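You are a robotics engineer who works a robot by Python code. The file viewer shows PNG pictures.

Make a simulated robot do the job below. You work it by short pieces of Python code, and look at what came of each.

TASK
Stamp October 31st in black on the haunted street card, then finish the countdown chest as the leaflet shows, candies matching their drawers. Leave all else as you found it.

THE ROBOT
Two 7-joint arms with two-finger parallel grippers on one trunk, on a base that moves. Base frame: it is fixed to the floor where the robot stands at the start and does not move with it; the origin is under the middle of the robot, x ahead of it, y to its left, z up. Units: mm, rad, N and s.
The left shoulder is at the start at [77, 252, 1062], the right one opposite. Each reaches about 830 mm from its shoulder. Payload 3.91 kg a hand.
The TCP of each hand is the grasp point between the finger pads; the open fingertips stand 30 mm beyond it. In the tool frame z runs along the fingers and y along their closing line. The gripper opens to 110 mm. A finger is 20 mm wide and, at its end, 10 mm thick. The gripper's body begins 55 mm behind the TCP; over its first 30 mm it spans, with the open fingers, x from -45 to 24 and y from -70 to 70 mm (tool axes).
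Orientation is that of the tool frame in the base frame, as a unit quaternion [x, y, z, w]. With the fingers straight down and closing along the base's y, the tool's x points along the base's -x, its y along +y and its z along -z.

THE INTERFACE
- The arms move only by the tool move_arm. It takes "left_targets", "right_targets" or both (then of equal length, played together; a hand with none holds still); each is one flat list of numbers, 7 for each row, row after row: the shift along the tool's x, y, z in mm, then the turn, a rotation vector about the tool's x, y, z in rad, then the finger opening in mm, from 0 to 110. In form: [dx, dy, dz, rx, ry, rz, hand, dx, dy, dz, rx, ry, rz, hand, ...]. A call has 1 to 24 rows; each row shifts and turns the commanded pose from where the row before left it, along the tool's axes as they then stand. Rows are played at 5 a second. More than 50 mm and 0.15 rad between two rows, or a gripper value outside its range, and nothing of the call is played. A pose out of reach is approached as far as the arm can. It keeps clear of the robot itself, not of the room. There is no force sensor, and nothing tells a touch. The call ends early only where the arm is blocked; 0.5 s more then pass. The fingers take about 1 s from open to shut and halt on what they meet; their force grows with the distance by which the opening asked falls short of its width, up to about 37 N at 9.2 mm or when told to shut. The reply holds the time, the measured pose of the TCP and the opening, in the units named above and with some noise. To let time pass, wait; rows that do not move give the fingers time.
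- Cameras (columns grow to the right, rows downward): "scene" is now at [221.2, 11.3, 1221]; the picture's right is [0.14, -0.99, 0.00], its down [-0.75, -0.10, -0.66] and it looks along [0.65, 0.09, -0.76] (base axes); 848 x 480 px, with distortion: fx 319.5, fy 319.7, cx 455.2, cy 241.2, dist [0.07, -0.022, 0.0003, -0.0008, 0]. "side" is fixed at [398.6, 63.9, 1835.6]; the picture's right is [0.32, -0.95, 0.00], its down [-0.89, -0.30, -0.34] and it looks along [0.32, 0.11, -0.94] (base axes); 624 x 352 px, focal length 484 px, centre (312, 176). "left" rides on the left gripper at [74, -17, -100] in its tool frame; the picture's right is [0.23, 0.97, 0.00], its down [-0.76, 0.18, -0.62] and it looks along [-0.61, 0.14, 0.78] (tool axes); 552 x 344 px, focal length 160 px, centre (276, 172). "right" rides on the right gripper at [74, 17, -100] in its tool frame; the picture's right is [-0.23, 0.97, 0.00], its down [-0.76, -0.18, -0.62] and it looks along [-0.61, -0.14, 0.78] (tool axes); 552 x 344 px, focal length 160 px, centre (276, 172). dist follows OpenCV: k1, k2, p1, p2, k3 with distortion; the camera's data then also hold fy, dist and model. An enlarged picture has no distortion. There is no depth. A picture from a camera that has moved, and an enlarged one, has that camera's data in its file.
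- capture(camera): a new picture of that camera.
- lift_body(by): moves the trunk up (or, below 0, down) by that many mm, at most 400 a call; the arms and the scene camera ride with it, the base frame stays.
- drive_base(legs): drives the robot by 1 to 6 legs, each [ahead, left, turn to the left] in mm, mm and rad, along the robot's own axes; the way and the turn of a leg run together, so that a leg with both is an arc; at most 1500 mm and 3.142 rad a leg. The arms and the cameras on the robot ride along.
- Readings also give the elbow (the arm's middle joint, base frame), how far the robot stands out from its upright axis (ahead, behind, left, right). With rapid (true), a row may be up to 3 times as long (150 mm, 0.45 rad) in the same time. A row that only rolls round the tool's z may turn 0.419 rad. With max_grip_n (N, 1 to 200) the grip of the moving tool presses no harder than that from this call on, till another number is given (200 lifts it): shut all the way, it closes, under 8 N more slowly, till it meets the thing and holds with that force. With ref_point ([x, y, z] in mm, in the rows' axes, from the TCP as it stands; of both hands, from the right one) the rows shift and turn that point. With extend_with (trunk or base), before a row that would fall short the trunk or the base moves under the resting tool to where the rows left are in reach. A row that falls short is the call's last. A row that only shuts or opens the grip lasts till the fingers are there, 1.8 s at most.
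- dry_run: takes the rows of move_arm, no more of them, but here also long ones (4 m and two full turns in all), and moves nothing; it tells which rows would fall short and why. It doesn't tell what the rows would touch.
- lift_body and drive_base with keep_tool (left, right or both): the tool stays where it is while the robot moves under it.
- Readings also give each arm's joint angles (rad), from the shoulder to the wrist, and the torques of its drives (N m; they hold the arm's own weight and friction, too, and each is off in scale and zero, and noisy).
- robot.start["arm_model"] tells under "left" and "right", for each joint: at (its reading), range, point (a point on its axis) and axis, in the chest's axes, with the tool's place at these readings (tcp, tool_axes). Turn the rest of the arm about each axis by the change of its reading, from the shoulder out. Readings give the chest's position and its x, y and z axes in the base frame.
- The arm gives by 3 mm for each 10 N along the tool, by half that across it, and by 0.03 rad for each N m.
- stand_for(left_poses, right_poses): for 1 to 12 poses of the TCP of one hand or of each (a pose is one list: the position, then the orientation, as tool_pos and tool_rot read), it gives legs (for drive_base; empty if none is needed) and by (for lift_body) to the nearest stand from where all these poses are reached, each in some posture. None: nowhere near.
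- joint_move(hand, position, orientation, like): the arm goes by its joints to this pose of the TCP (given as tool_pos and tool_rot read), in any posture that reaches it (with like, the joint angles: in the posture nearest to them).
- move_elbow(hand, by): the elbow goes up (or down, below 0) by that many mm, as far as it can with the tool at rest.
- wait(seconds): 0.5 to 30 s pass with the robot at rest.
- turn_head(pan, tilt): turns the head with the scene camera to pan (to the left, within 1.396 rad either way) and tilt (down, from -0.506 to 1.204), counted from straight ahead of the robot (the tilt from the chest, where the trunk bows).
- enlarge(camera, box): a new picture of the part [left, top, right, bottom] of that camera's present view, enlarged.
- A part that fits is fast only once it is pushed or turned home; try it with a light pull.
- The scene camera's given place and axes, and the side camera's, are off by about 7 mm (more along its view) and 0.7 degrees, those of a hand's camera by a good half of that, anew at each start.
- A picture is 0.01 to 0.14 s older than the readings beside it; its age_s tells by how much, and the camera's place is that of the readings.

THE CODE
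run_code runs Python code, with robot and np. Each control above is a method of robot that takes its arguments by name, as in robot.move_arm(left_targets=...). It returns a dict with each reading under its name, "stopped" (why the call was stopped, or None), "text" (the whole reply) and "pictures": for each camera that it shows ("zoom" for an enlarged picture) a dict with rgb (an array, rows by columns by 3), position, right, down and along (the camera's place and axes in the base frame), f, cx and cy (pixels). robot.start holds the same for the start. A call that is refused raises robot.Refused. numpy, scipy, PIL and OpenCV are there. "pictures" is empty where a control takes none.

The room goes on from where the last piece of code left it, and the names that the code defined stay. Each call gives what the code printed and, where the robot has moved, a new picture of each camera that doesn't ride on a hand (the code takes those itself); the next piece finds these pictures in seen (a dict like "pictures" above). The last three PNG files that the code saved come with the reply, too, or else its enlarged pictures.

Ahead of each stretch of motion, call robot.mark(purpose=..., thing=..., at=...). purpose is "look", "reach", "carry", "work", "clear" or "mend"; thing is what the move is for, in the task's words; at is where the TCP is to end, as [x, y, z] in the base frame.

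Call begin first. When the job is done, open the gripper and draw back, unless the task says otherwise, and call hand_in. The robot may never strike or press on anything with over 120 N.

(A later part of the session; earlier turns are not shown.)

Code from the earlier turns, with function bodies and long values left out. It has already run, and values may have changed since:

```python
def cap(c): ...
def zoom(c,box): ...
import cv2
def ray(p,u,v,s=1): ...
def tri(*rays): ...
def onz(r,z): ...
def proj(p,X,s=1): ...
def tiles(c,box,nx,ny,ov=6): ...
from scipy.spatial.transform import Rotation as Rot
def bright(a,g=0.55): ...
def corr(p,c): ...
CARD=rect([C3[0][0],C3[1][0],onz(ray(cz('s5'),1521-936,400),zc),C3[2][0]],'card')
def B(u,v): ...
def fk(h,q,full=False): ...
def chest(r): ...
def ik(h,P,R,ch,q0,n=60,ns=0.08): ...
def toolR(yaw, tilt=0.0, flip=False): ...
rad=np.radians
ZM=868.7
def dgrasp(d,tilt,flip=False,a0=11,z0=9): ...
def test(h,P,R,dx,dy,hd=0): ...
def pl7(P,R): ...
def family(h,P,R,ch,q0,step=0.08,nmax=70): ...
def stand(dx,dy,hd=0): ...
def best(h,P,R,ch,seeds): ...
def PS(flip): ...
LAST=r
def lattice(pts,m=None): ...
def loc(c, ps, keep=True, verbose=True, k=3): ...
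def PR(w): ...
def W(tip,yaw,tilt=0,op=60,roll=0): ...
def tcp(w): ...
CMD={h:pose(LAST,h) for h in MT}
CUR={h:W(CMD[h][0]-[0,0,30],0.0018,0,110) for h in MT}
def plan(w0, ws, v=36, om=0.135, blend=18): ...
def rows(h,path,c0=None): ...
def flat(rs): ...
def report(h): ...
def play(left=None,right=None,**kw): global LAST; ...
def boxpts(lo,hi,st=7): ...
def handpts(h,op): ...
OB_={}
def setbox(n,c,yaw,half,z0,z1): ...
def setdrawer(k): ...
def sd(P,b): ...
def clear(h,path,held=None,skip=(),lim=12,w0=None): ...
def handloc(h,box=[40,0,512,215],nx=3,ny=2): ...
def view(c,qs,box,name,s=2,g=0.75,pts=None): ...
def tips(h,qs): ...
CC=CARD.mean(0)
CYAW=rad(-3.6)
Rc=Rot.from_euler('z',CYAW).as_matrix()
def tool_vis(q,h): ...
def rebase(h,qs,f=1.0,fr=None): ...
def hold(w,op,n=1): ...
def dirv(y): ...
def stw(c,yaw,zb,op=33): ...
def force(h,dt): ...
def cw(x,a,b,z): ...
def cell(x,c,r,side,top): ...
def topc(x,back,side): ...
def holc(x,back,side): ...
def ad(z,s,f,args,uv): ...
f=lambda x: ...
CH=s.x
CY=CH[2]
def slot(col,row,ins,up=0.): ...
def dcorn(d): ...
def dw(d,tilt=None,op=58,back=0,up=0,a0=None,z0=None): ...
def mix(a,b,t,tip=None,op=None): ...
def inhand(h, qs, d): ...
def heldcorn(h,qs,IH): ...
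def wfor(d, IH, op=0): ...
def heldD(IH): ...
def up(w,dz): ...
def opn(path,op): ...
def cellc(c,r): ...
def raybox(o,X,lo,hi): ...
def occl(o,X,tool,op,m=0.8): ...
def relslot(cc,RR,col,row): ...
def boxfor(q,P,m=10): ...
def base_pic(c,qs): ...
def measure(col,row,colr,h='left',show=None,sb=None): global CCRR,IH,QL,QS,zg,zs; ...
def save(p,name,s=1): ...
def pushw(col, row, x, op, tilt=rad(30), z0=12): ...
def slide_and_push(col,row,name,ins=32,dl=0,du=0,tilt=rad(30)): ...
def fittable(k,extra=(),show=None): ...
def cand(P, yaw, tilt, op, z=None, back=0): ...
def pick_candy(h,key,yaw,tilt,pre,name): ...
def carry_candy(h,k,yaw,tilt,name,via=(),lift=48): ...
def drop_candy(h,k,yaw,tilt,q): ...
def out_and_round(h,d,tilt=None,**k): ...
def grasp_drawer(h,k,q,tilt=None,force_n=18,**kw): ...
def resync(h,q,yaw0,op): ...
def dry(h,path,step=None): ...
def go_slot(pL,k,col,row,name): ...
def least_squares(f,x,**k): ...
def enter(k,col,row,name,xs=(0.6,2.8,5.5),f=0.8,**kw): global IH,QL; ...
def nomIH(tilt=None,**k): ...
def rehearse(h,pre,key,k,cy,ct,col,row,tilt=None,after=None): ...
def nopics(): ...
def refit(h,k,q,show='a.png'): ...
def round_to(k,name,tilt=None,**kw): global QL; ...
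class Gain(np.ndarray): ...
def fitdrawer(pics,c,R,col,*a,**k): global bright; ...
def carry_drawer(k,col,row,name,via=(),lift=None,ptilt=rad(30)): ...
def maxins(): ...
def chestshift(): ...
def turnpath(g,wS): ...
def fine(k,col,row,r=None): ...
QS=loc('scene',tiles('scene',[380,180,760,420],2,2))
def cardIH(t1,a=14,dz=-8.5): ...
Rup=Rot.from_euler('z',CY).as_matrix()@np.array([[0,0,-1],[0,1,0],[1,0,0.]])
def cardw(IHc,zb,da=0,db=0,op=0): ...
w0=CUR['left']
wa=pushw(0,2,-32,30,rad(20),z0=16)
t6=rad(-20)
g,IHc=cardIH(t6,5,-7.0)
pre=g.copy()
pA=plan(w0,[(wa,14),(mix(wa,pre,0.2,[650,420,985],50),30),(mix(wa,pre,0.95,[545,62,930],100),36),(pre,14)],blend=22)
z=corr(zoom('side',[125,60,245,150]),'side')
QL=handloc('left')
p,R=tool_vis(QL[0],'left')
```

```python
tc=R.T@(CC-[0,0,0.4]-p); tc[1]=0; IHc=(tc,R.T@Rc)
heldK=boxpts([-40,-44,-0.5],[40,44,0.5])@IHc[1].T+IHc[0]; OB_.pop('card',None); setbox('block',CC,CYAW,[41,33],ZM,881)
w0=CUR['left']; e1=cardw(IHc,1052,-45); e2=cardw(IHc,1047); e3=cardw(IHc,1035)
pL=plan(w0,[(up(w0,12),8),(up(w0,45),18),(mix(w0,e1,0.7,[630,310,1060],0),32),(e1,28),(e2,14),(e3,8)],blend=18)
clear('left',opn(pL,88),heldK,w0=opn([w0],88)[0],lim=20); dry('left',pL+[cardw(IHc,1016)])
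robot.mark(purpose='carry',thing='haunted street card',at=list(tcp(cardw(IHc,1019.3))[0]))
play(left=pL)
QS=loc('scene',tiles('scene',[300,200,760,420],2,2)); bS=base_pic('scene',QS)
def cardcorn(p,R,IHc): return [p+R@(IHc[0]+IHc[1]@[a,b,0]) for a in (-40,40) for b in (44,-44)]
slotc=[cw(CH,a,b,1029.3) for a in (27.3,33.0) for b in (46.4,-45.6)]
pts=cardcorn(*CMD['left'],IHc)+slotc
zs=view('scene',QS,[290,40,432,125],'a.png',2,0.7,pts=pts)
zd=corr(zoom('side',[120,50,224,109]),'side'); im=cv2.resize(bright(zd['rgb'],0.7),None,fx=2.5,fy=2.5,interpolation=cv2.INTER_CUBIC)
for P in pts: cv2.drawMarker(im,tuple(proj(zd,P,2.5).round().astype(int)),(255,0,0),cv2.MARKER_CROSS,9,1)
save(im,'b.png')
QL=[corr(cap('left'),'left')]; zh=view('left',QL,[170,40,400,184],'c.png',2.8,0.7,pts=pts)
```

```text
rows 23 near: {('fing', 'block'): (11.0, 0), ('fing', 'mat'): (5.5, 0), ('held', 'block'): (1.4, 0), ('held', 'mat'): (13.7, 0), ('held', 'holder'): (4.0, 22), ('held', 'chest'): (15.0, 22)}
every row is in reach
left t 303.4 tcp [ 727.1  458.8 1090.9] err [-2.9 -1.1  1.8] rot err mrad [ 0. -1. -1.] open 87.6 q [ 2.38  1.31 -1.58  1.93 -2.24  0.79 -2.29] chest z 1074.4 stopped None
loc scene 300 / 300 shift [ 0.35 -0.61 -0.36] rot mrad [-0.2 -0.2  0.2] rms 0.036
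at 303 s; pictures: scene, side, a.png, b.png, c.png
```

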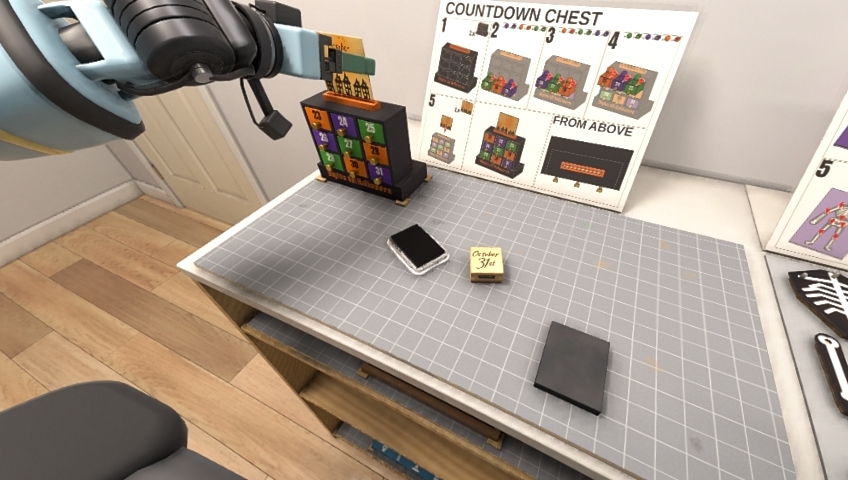

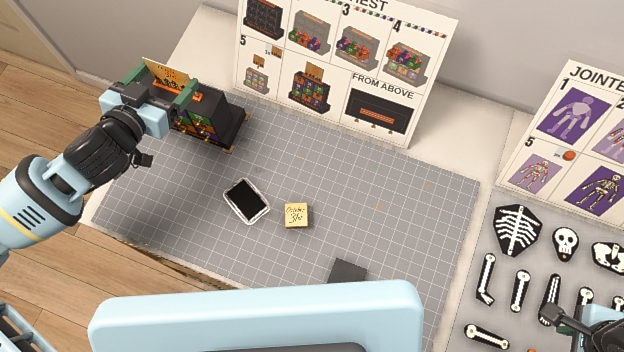

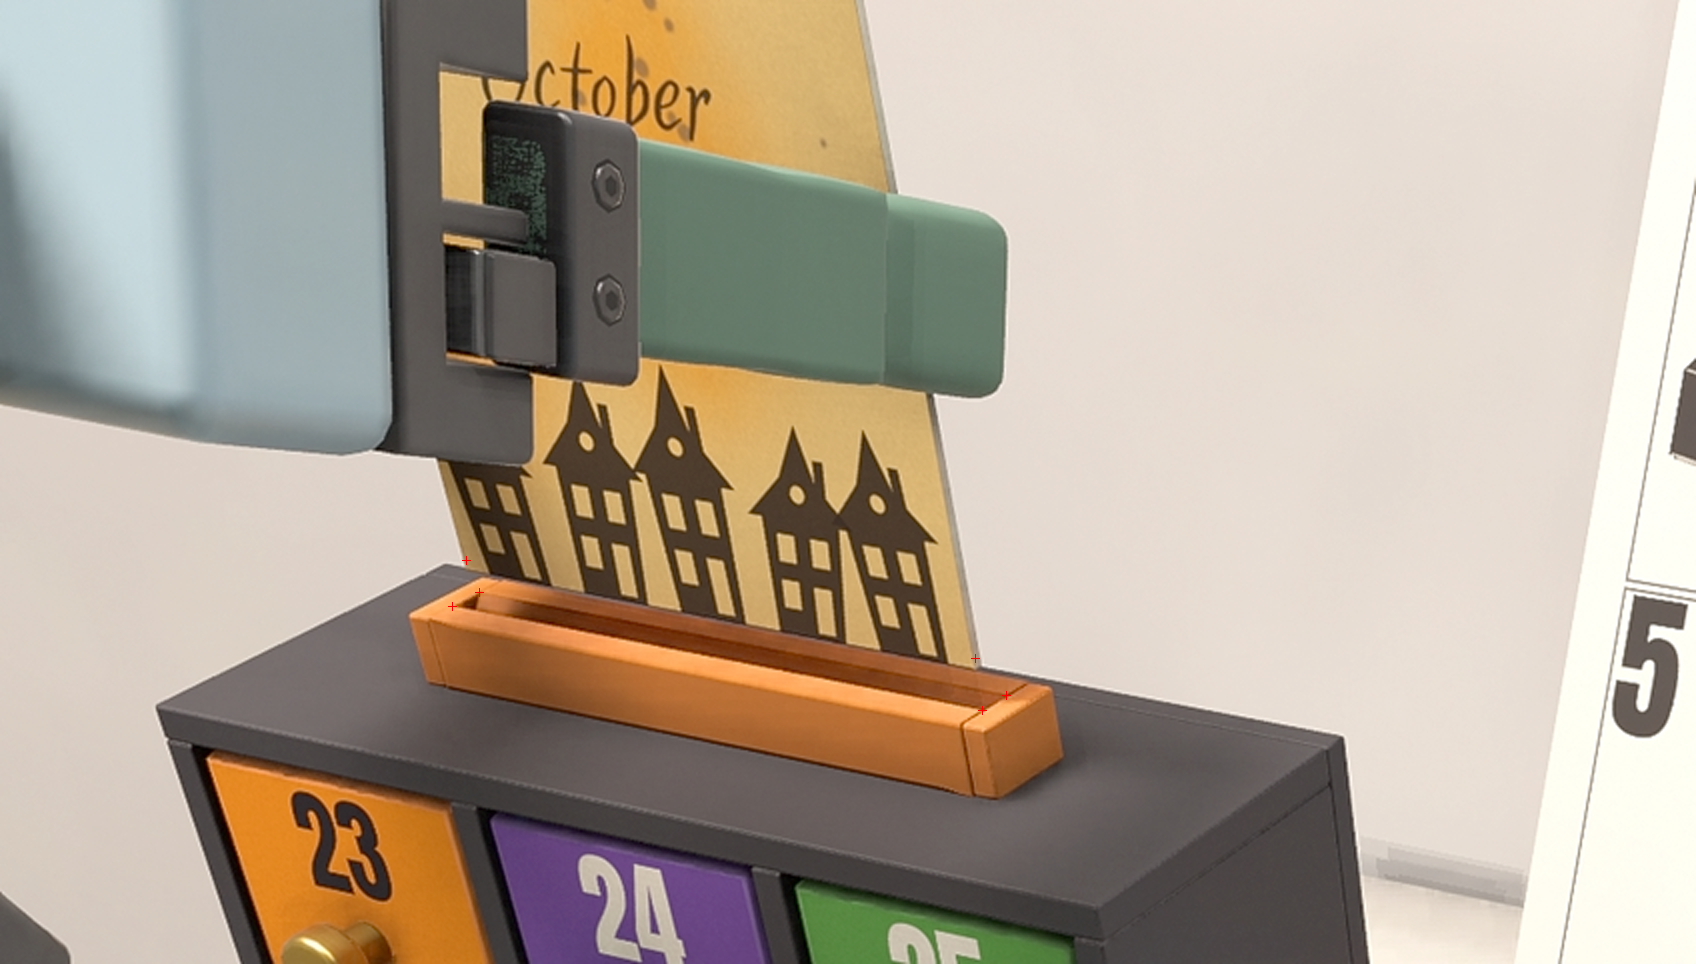

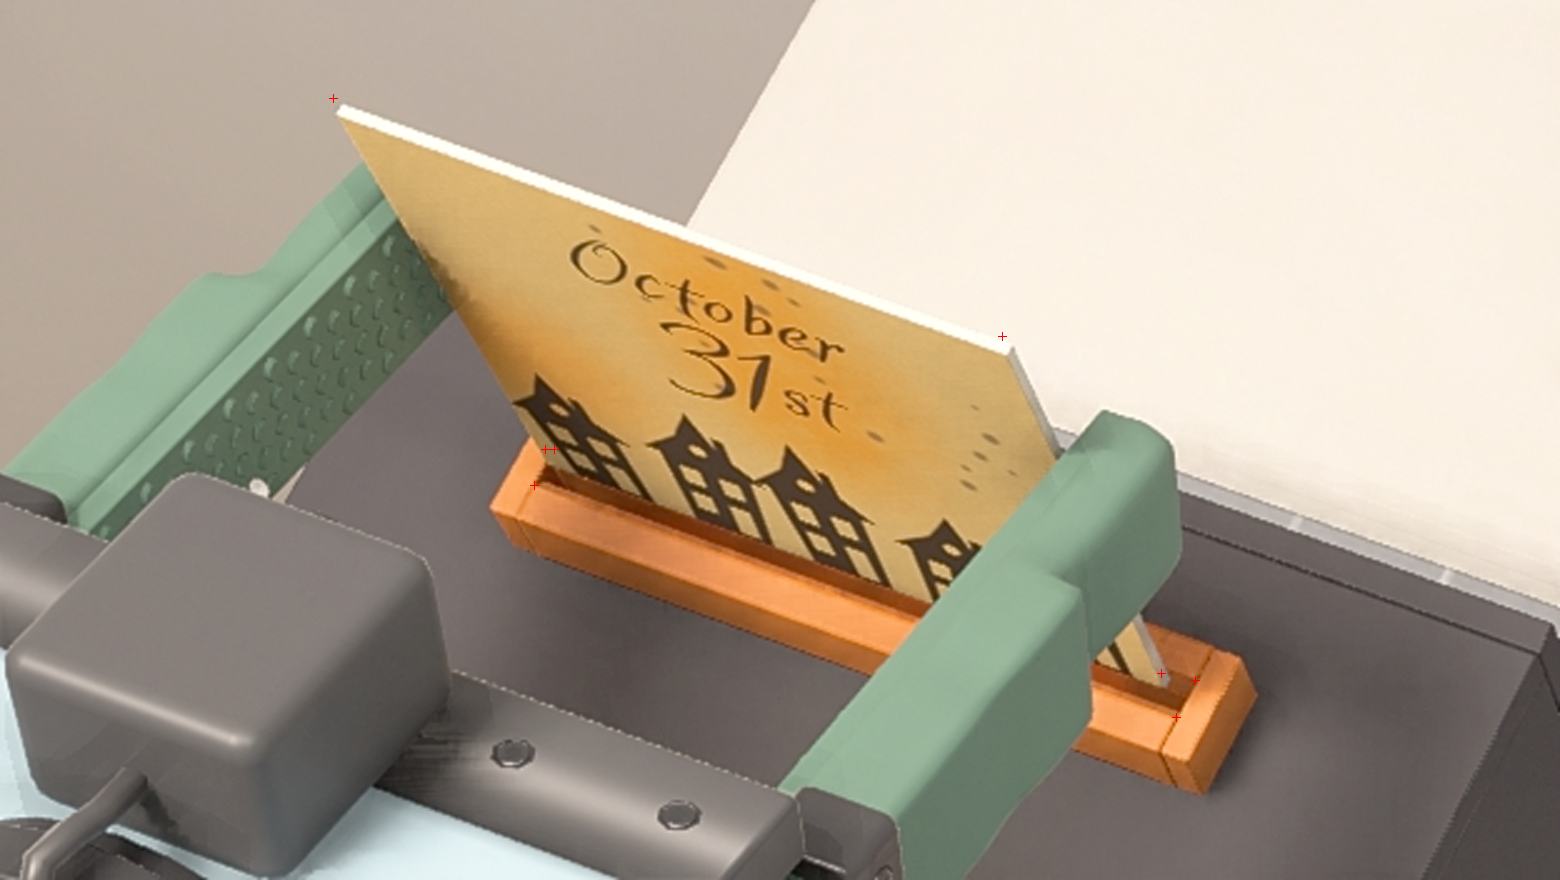

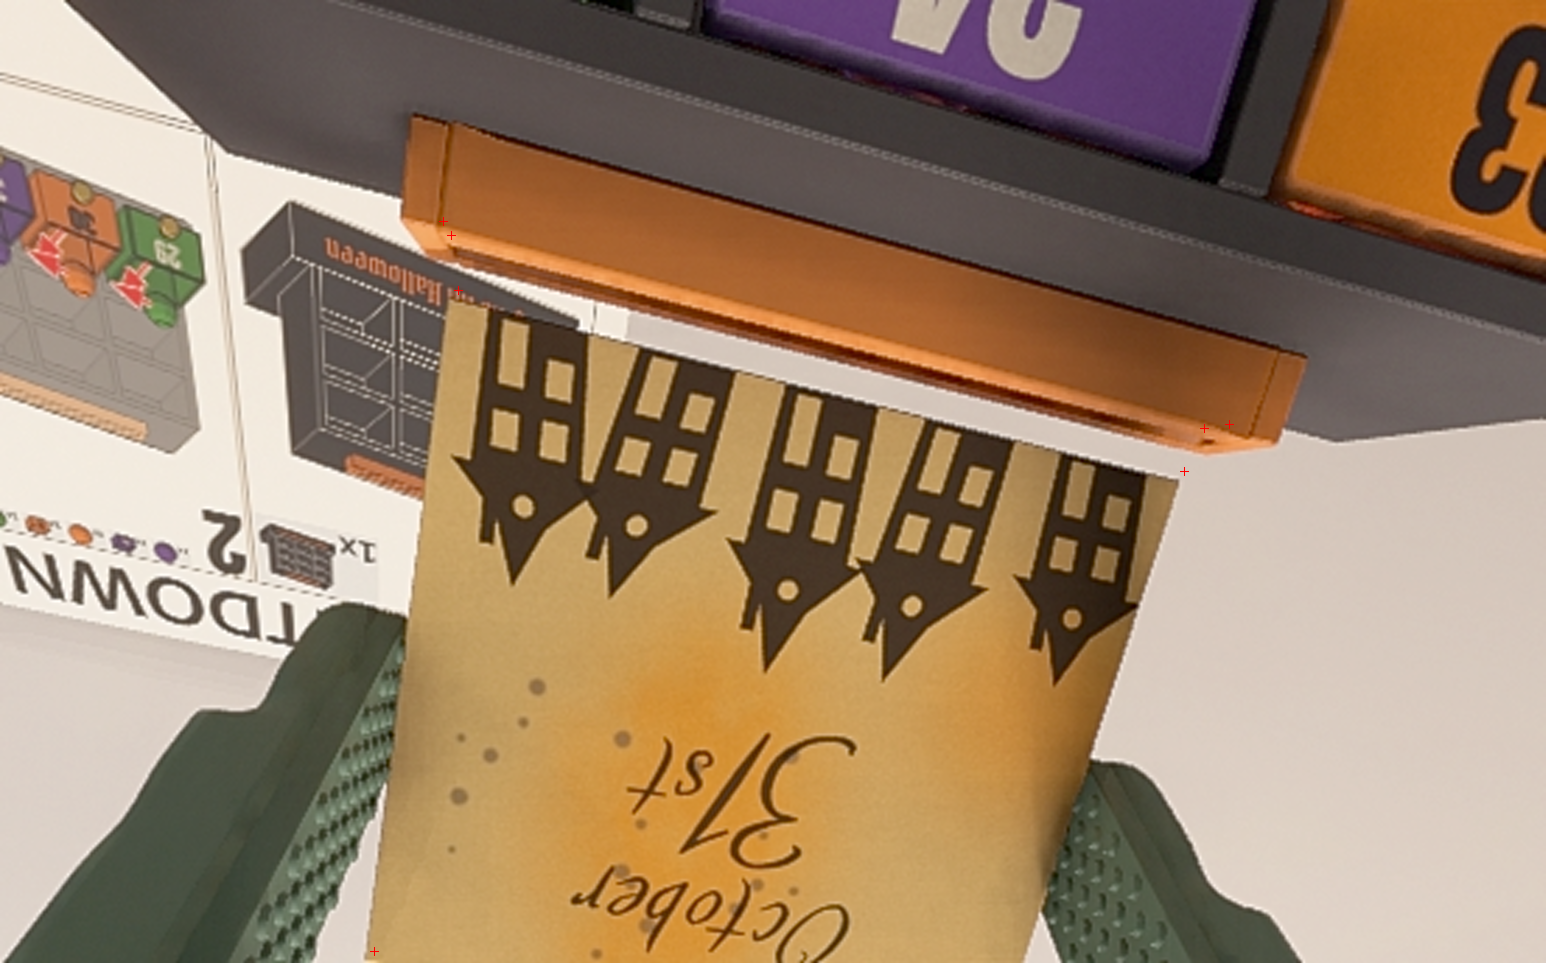

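```python
def chestco(X): return np.r_[Rot.from_euler('z',-CY).apply(X-[CH[0],CH[1],0])]
for nm,a,b in [('BR',(974,668),(1163,687)),('BL',(468,569),(556,470))]:
    X,e=tri(ray(zs,*a,2),ray(zd,*b,2.5)); print(nm,chestco(X),e)
zs2=view('scene',QS,[280,15,422,95],'a.png',2,0.7,pts=pts)
```

```text
BR [  28.62  -44.45 1034.25] [0.0, 0.0]
BL [  27.89   41.79 1034.83] [0.2, 0.2]
at 303 s; pictures: a.png
```

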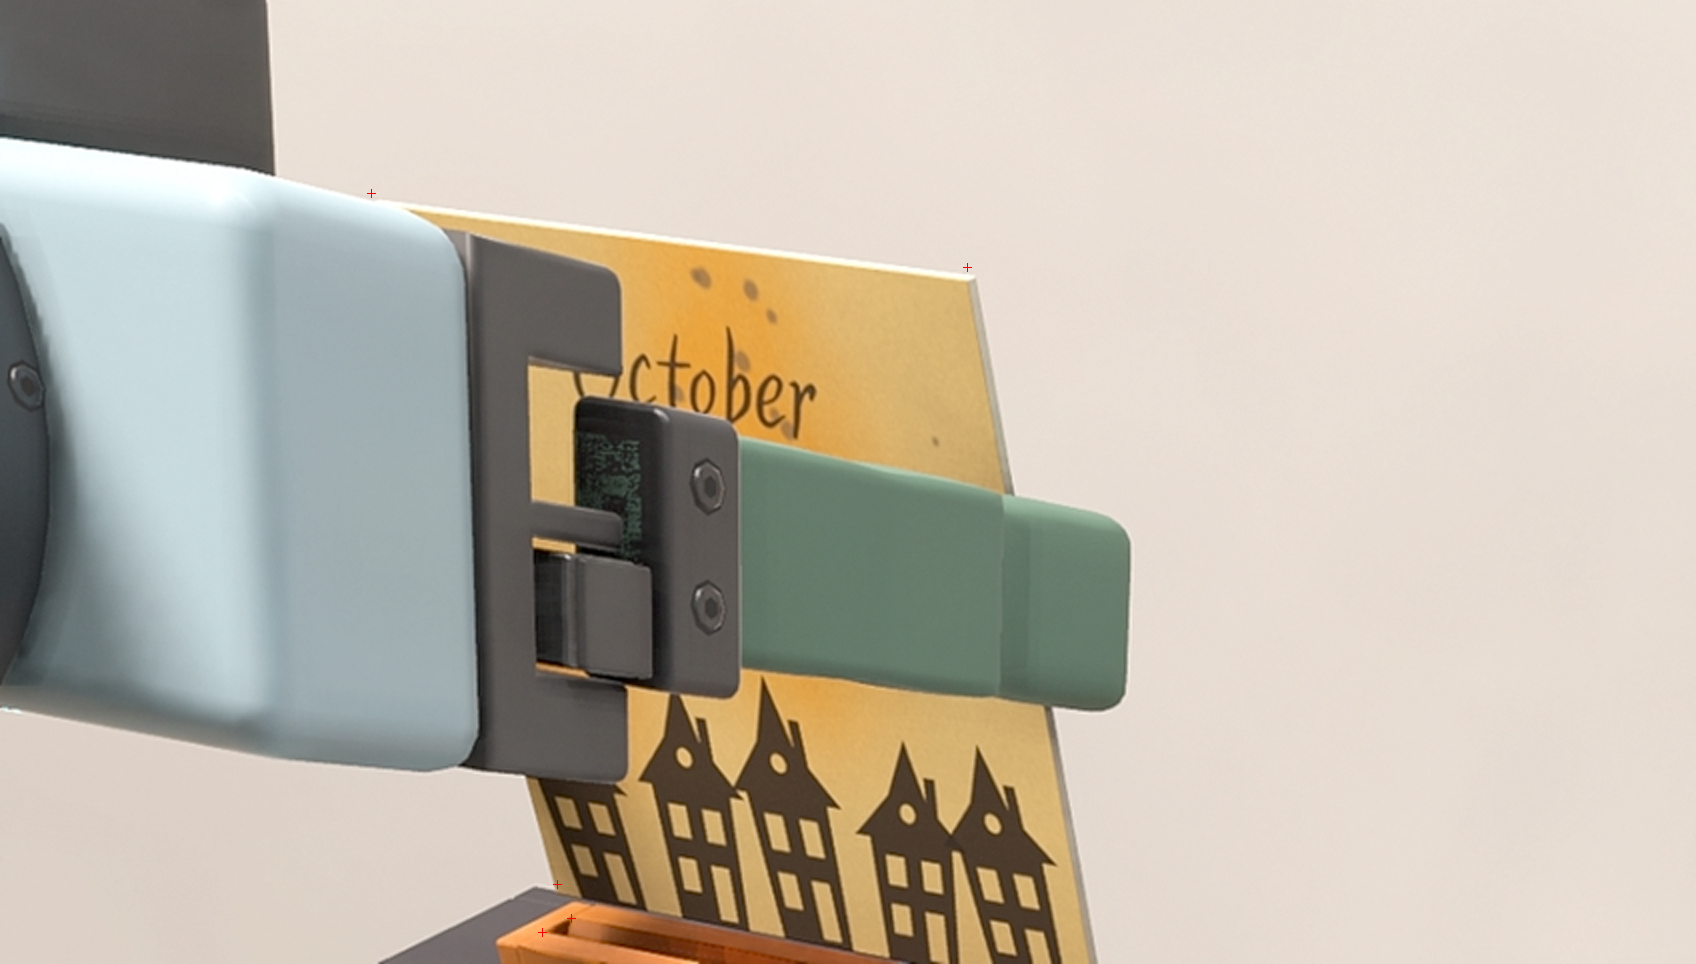

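```python
X,e=tri(ray(zs2,967,281,2),ray(zd,1007,356,2.5)); print('TR',chestco(X),e); print('TL',chestco(onz(ray(zd,336,113,2.5),X[2]+0.2)))
DA,DB=0.9,0.7; tq0=np.array(LAST['left_joint torques'])
robot.mark(purpose='work',thing='haunted street card into the slot',at=list(tcp(cardw(IHc,1019.3))[0]))
play(left=[cardw(IHc,z,DA,DB) for z in (1032.5,1030,1027.5,1025)])
def cardlook():
    global QS,zs,zd
    QS=loc('scene',tiles('scene',[300,200,760,420],2,2))
    zs=view('scene',QS,[285,30,435,125],'a.png',2,0.7,pts=slotc)
    zd=corr(zoom('side',[120,50,224,109]),'side'); save(bright(zd['rgb'],0.7),'b.png',2.5)
cardlook(); print(force('left',np.array(LAST['left_joint torques'])-tq0))
```

```text
TR [  28.33  -44.86 1114.04] [0.1, 0.1]
TL [  28.72   43.41 1114.24]
left t 304.6 tcp [ 728.1  460.8 1080.3] err [-2.9  0.3  1.2] rot err mrad [ 0.  1. -1.] open 87.6 q [ 2.36  1.31 -1.58  1.93 -2.26  0.77 -2.27] chest z 1074.4 stopped None
loc scene 299 / 299 shift [ 0.44 -0.52 -0.38] rot mrad [-0.2 -0.2  0.2] rms 0.036
(array([-3.27,  0.75, -2.36]), array([-0.16, -0.83, -0.02]))
at 305 s; pictures: scene, side, a.png, b.png
```

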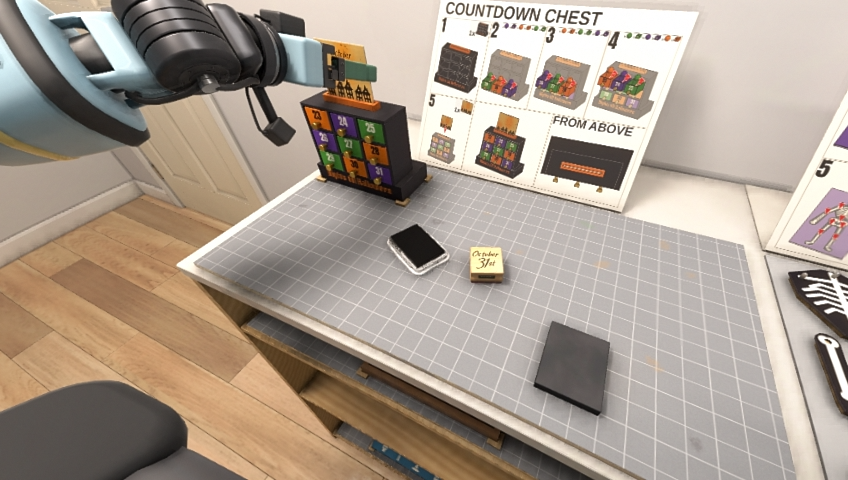

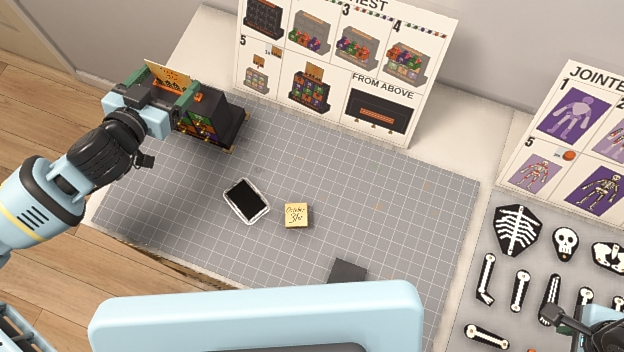

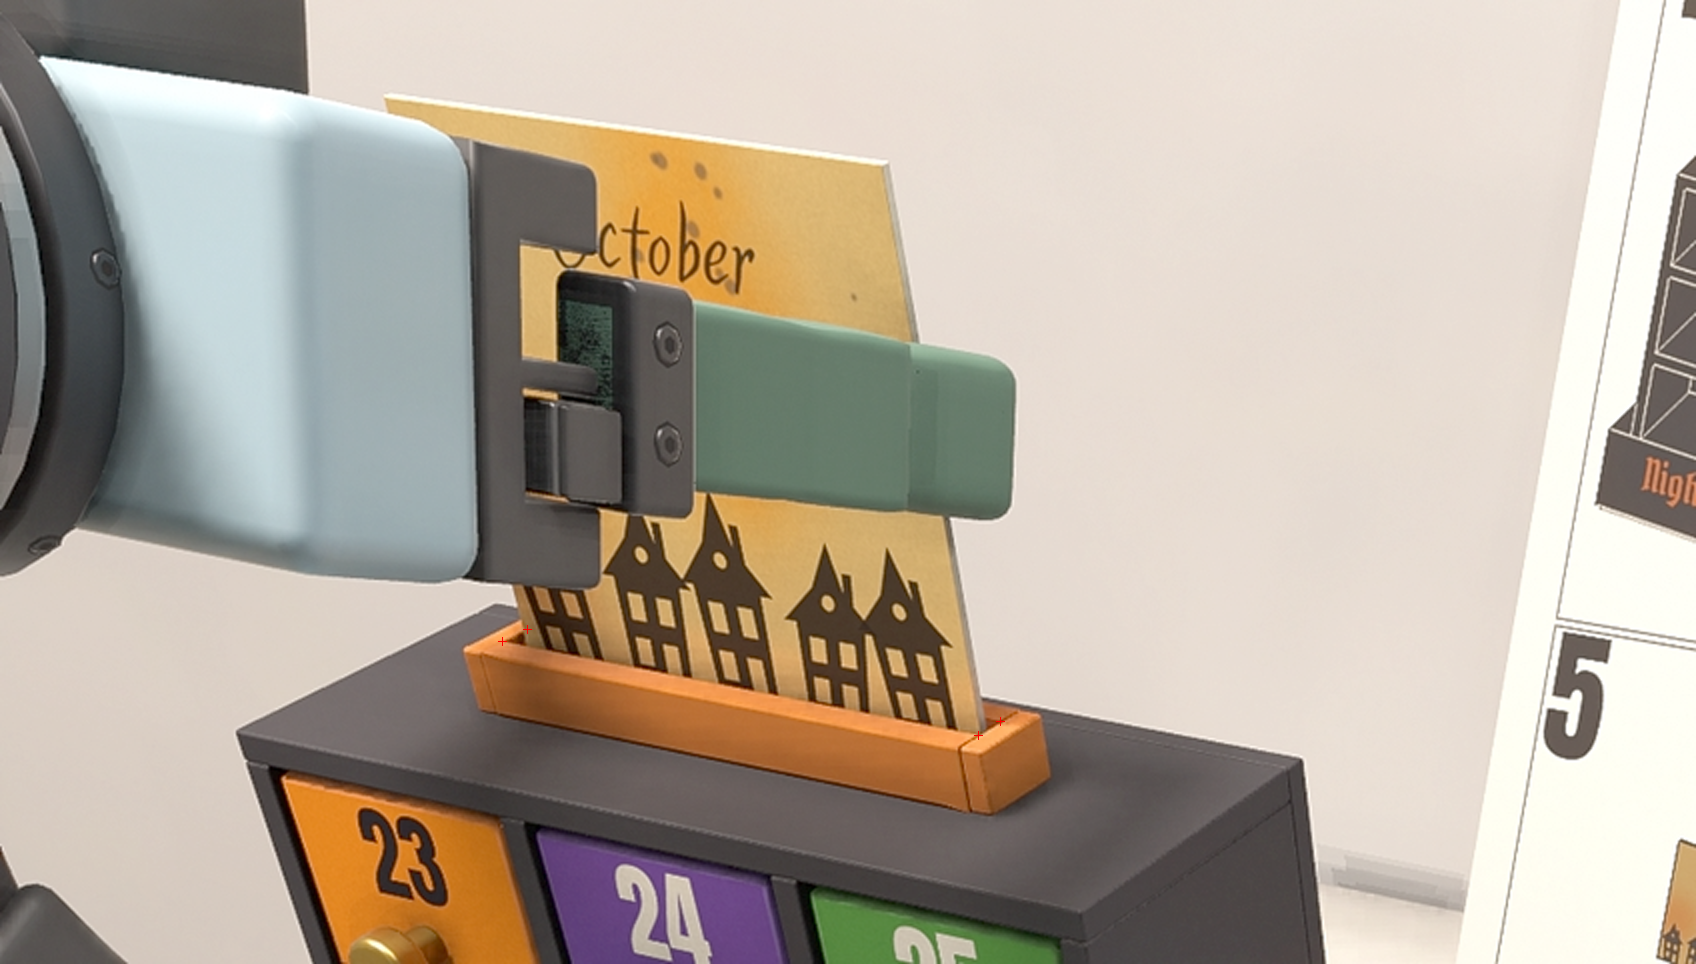

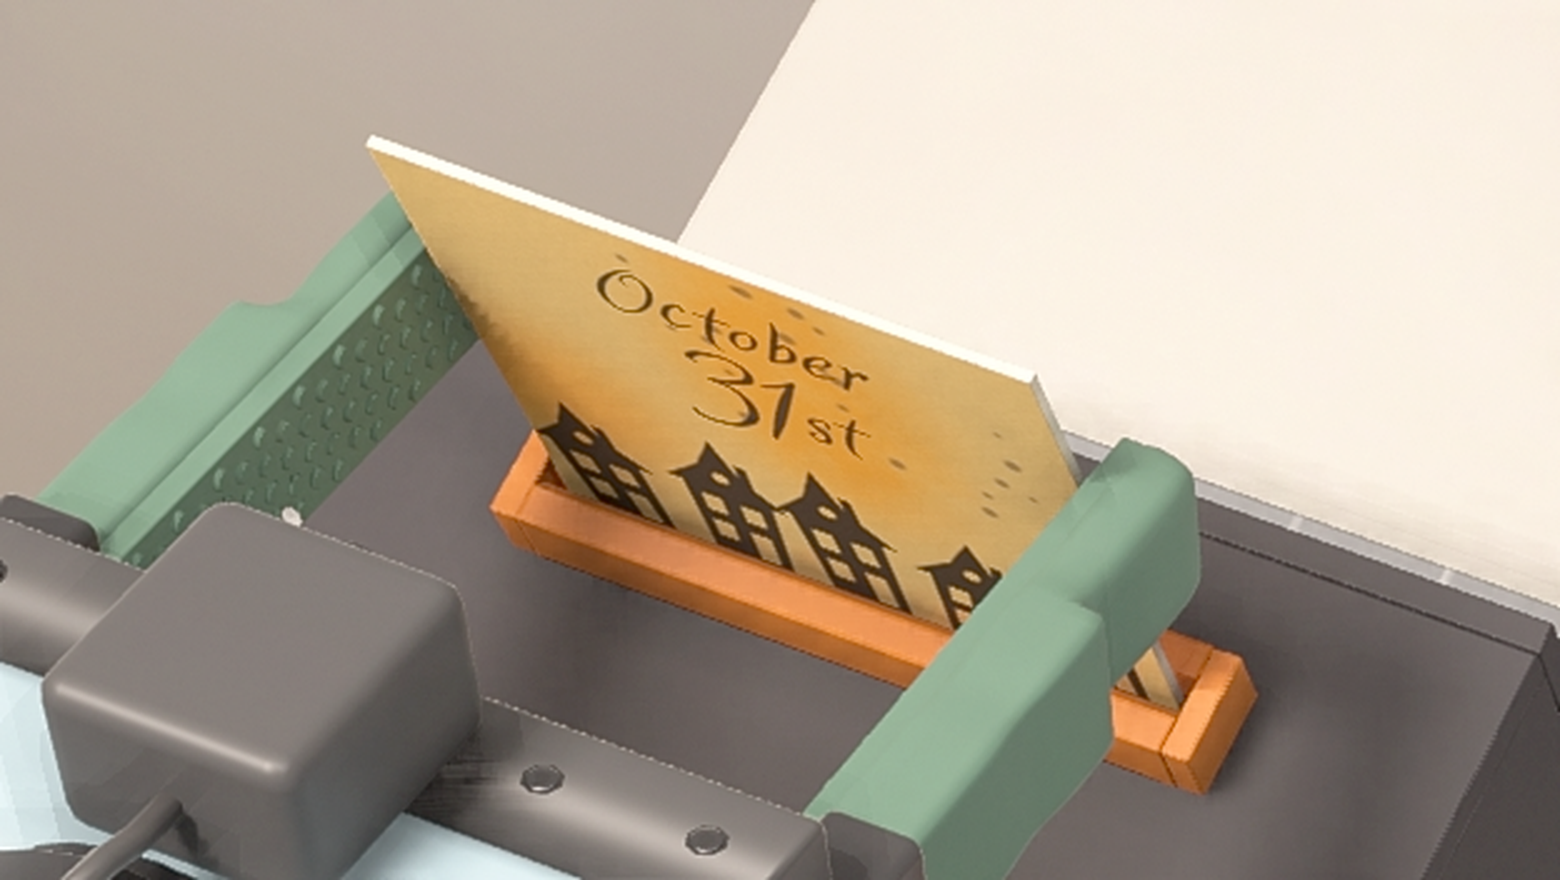

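```python
print(CUR['left'], DA, DB)
for z in (1025,1022.5,1020,1018.5,1017.5):
    print(z, np.round(cardw(IHc,z,DA,DB),2))
print(LAST['text'][:1500])
cardlook()
```

```text
[ 759.09  458.8  1068.77   -0.07    1.22   -0.01    0.  ] 0.9 0.7
1025 [ 759.09  458.8  1068.77   -0.07    1.22   -0.01    0.  ]
1022.5 [ 759.09  458.8  1066.27   -0.07    1.22   -0.01    0.  ]
1020 [ 759.09  458.8  1063.77   -0.07    1.22   -0.01    0.  ]
1018.5 [ 759.09  458.8  1062.27   -0.07    1.22   -0.01    0.  ]
1017.5 [ 759.09  458.8  1061.27   -0.07    1.22   -0.01    0.  ]
clock: 304.6
left_tool_pos: [728.1, 460.8, 1080.3]
left_tool_rot: [0.027, 0.819, -0.017, 0.572]
left_opening: 87.6
left_joint angles: [2.356, 1.307, -1.583, 1.932, -2.264, 0.771, -2.269]
left_joint torques: [11.45, -2.63, 9.02, -0.56, -0.52, -0.64, 0.04]
left_elbow: [289.7, 625.8, 1089.8]
right_tool_pos: [520.0, -321.3, 1021.3]
right_tool_rot: [0.707, 0.707, 0.001, -0.003]
right_opening: 39.9
right_joint angles: [2.494, 1.288, -1.522, 2.014, -1.295, 1.881, -0.794]
right_joint torques: [11.31, -4.49, 7.4, -1.59, 0.07, 0.0, -0.01]
right_elbow: [290.0, -502.7, 1108.0]
left joints allow a turn about the tool's z of: [0.698, -5.411]
trunk travel left (down, up): [-325.0, 189.0]
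robot x, y, heading: [98.9, 59.9, 0.007]
stands out: [663.0, 311.0, 633.0, 632.0]
chest position: [162.0, 59.2, 1074.4]
chest axes: [[0.847, 0.0015, -0.5316], [-0.0018, 1.0, 0.0], [0.5316, 0.0009, 0.847]]
head pan, tilt: [0.379, 0.778]
loc scene 299 / 299 shift [ 0.44 -0.52 -0.38] rot mrad [-0.2 -0.2  0.2] rms 0.036
at 305 s; pictures: a.png, b.png
```

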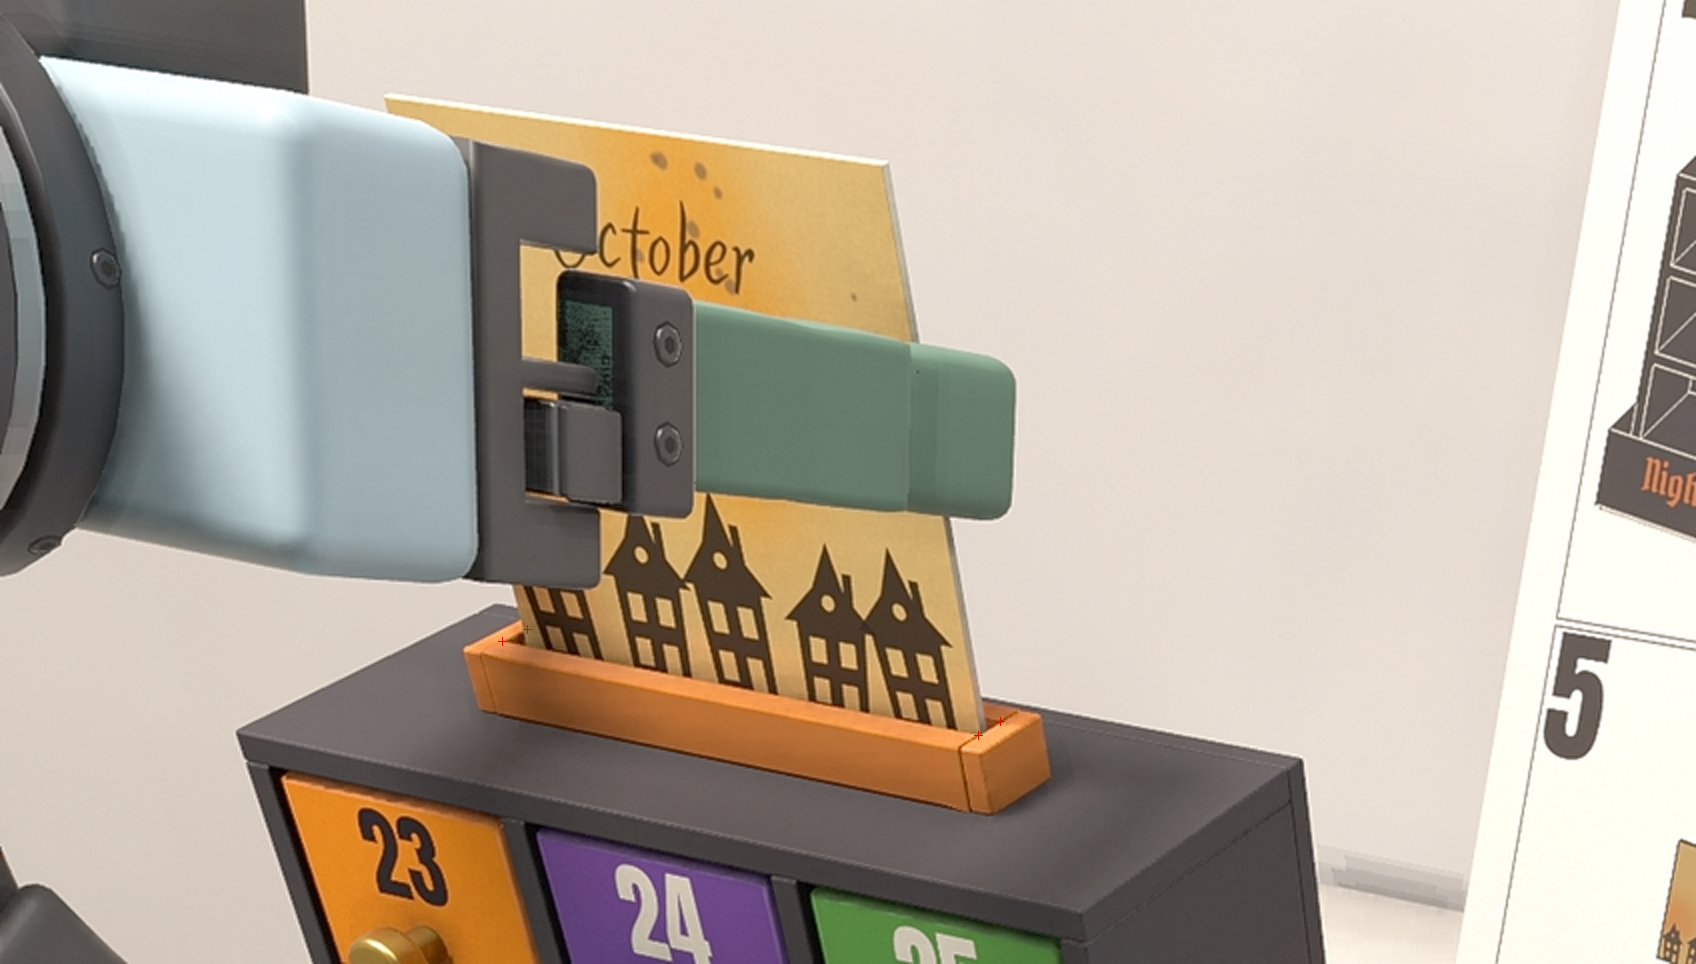

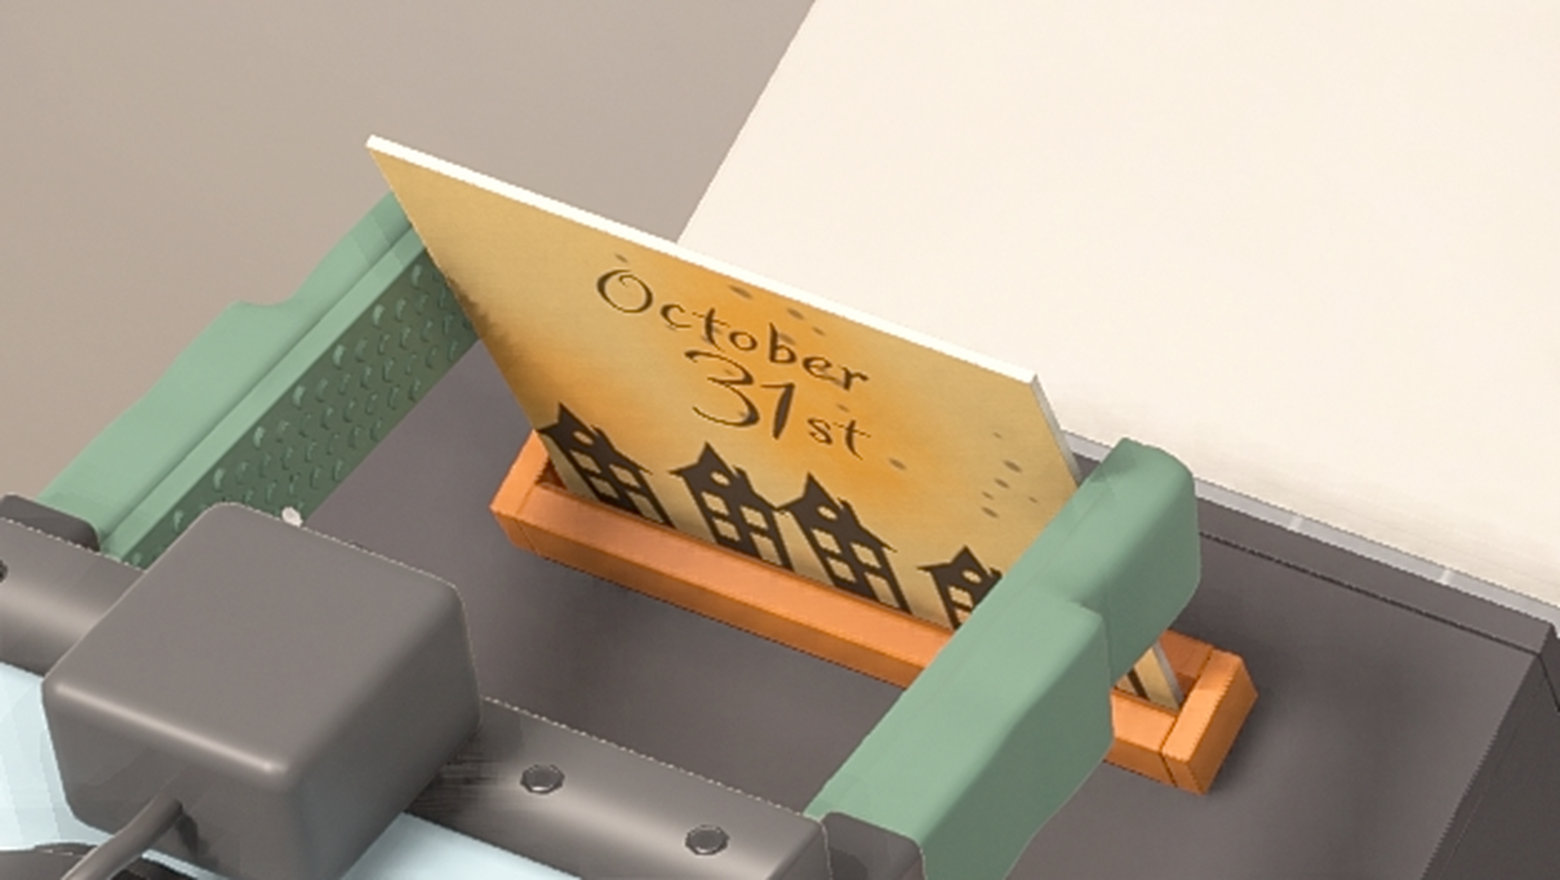

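```python
print(chestco(tri(ray(zs,385,98,2),ray(zd,367,146,2.5))[0]), chestco(tri(ray(zs,885,164,2),ray(zd,1030,382,2.5))[0]))
tq0=np.array(LAST['left_joint torques'])
path=[cardw(IHc,z,DA,DB) for z in (1023,1021,1019.6,1018.6)]
robot.mark(purpose='work',thing='haunted street card into the slot on the chest',at=[float(x) for x in tcp(path[-1])[0]])
play(left=path)
print(force('left',np.array(LAST['left_joint torques'])-tq0))
cardlook()
```

```text
[  30.42   43.75 1104.67] [  30.49  -44.43 1104.77]
left t 305.6 tcp [ 728.   458.2 1075.9] err [-3.  -2.3  3.2] rot err mrad [-1. -1.  1.] open 87.6 q [ 2.34  1.31 -1.58  1.94 -2.29  0.76 -2.25] chest z 1074.4 stopped None
(array([-2.64, -1.24, -3.07]), array([-0.01, -0.11, -0.  ]))
loc scene 298 / 298 shift [ 0.46 -0.57 -0.3 ] rot mrad [-0.2 -0.1  0.1] rms 0.036
at 306 s; pictures: scene, side, a.png, b.png
```

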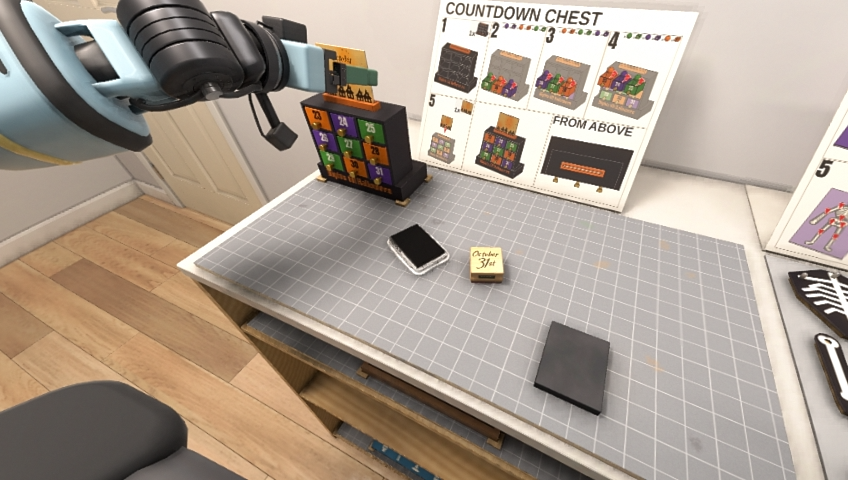

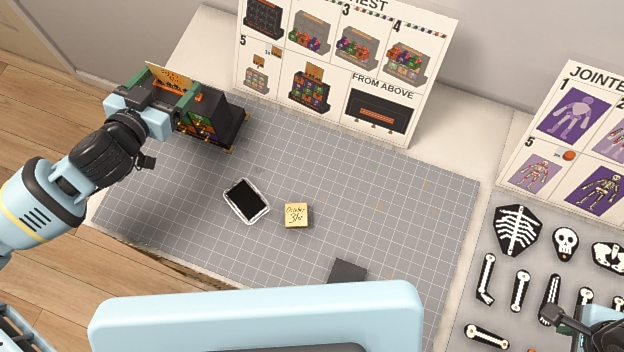

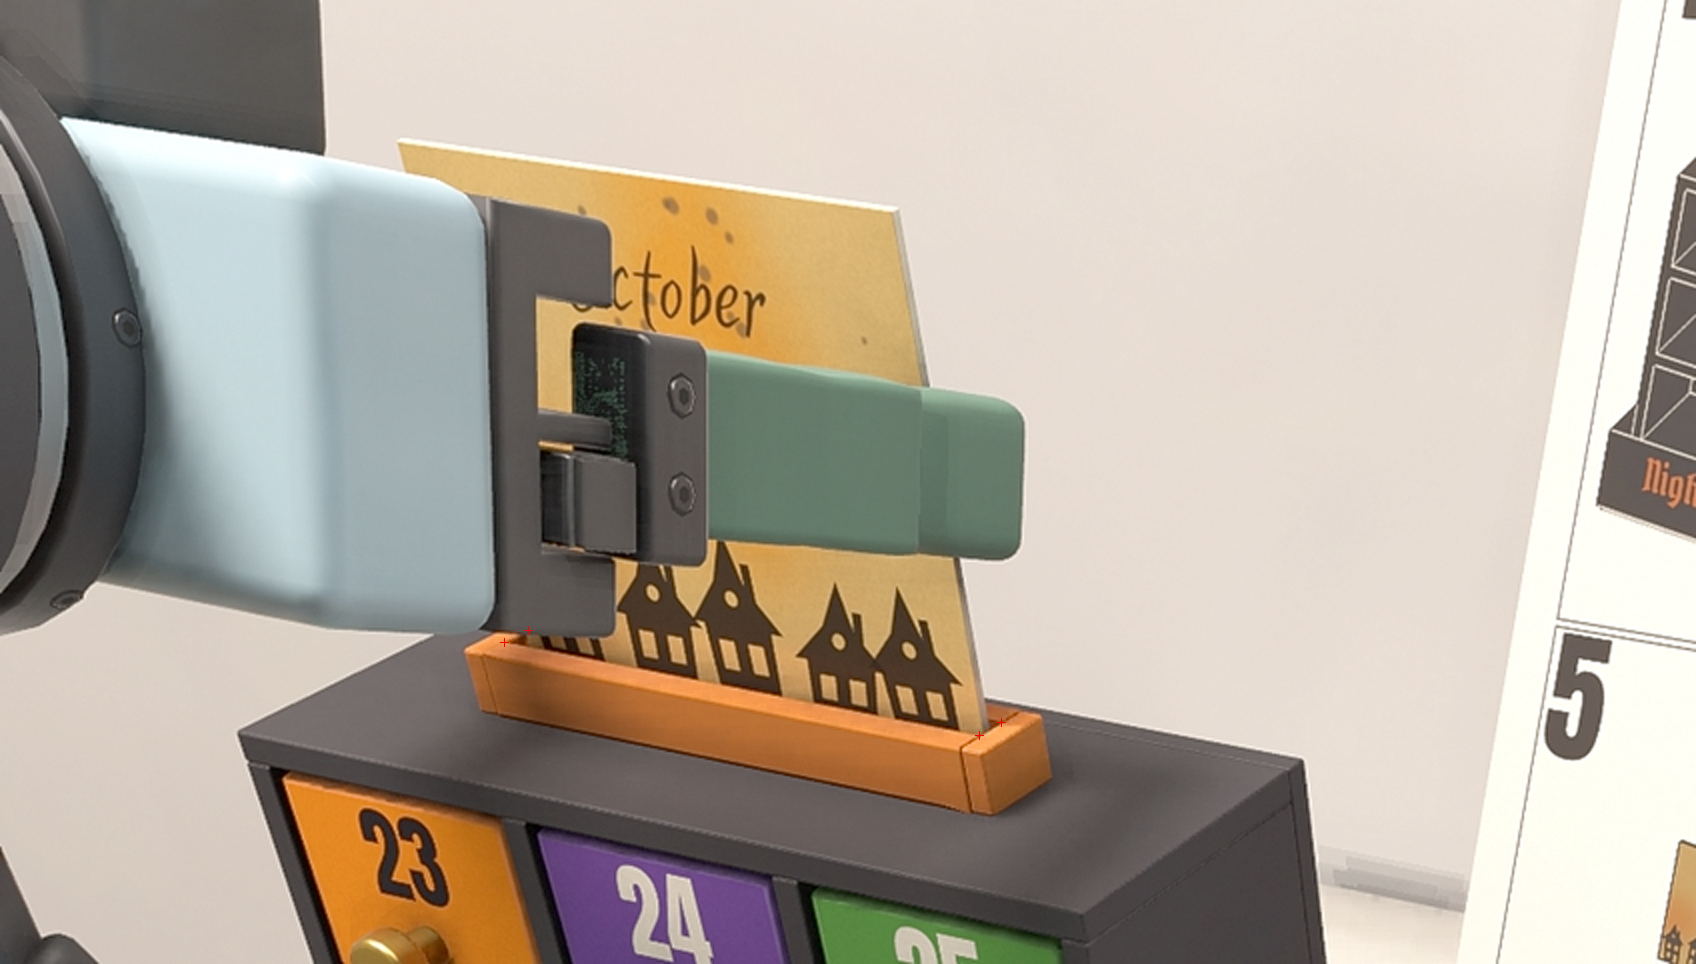

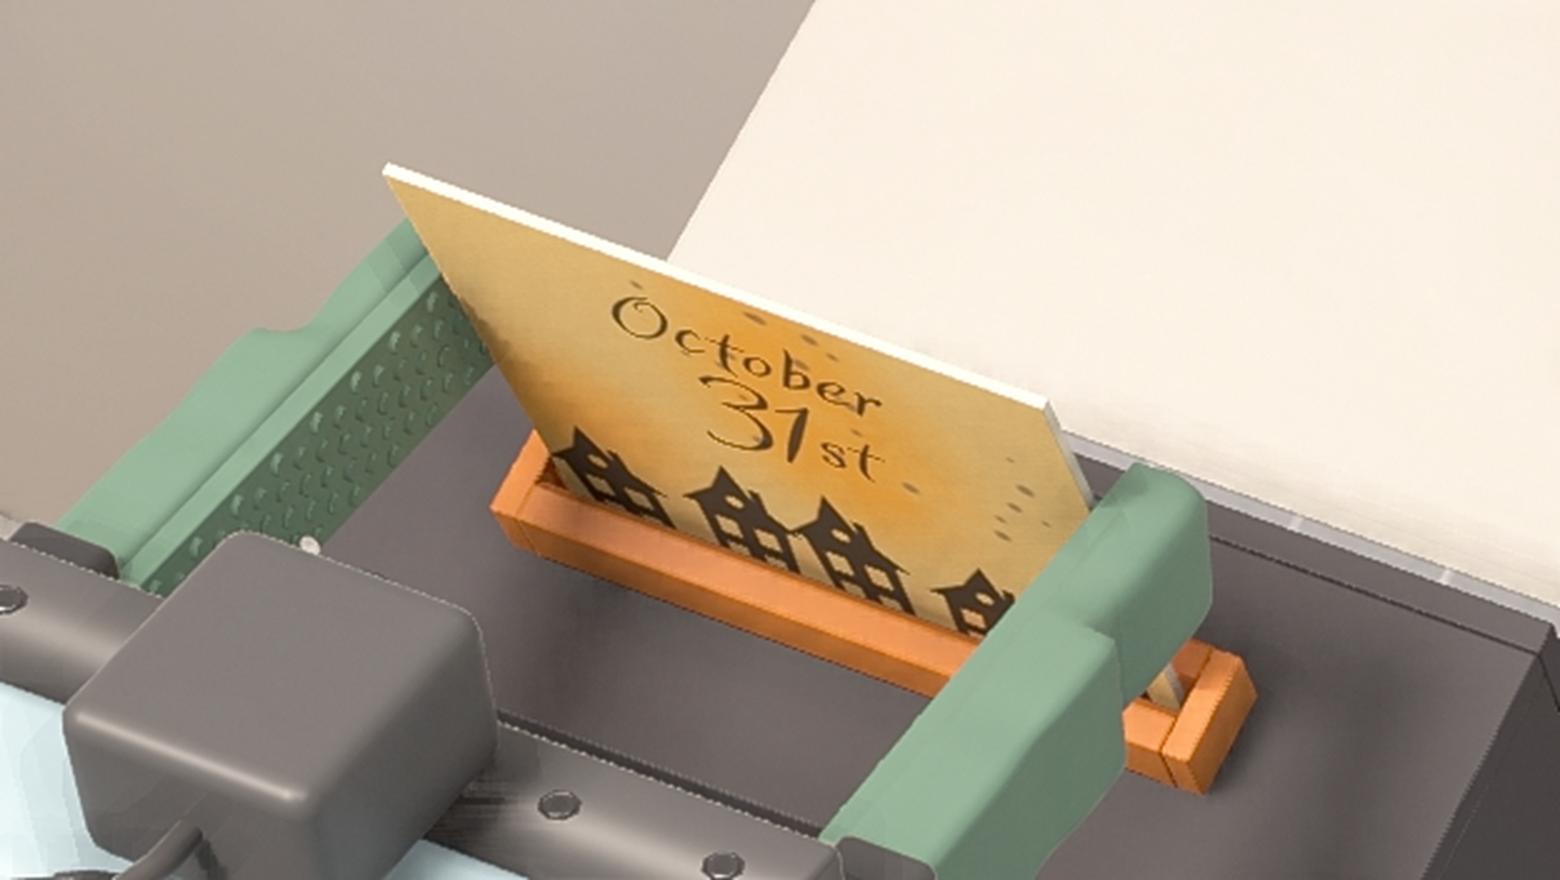

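```python
print(chestco(tri(ray(zs,398,142,2),ray(zd,383,174,2.5))[0]), chestco(tri(ray(zs,895,211,2),ray(zd,1043,408,2.5))[0]))
# leaflet once more
z=view('scene',QS,[420,0,700,215],'c.png',2,1.0)
```

```text
[  30.1    43.44 1099.28] [  30.38  -44.64 1099.22]
at 306 s; pictures: c.png
```

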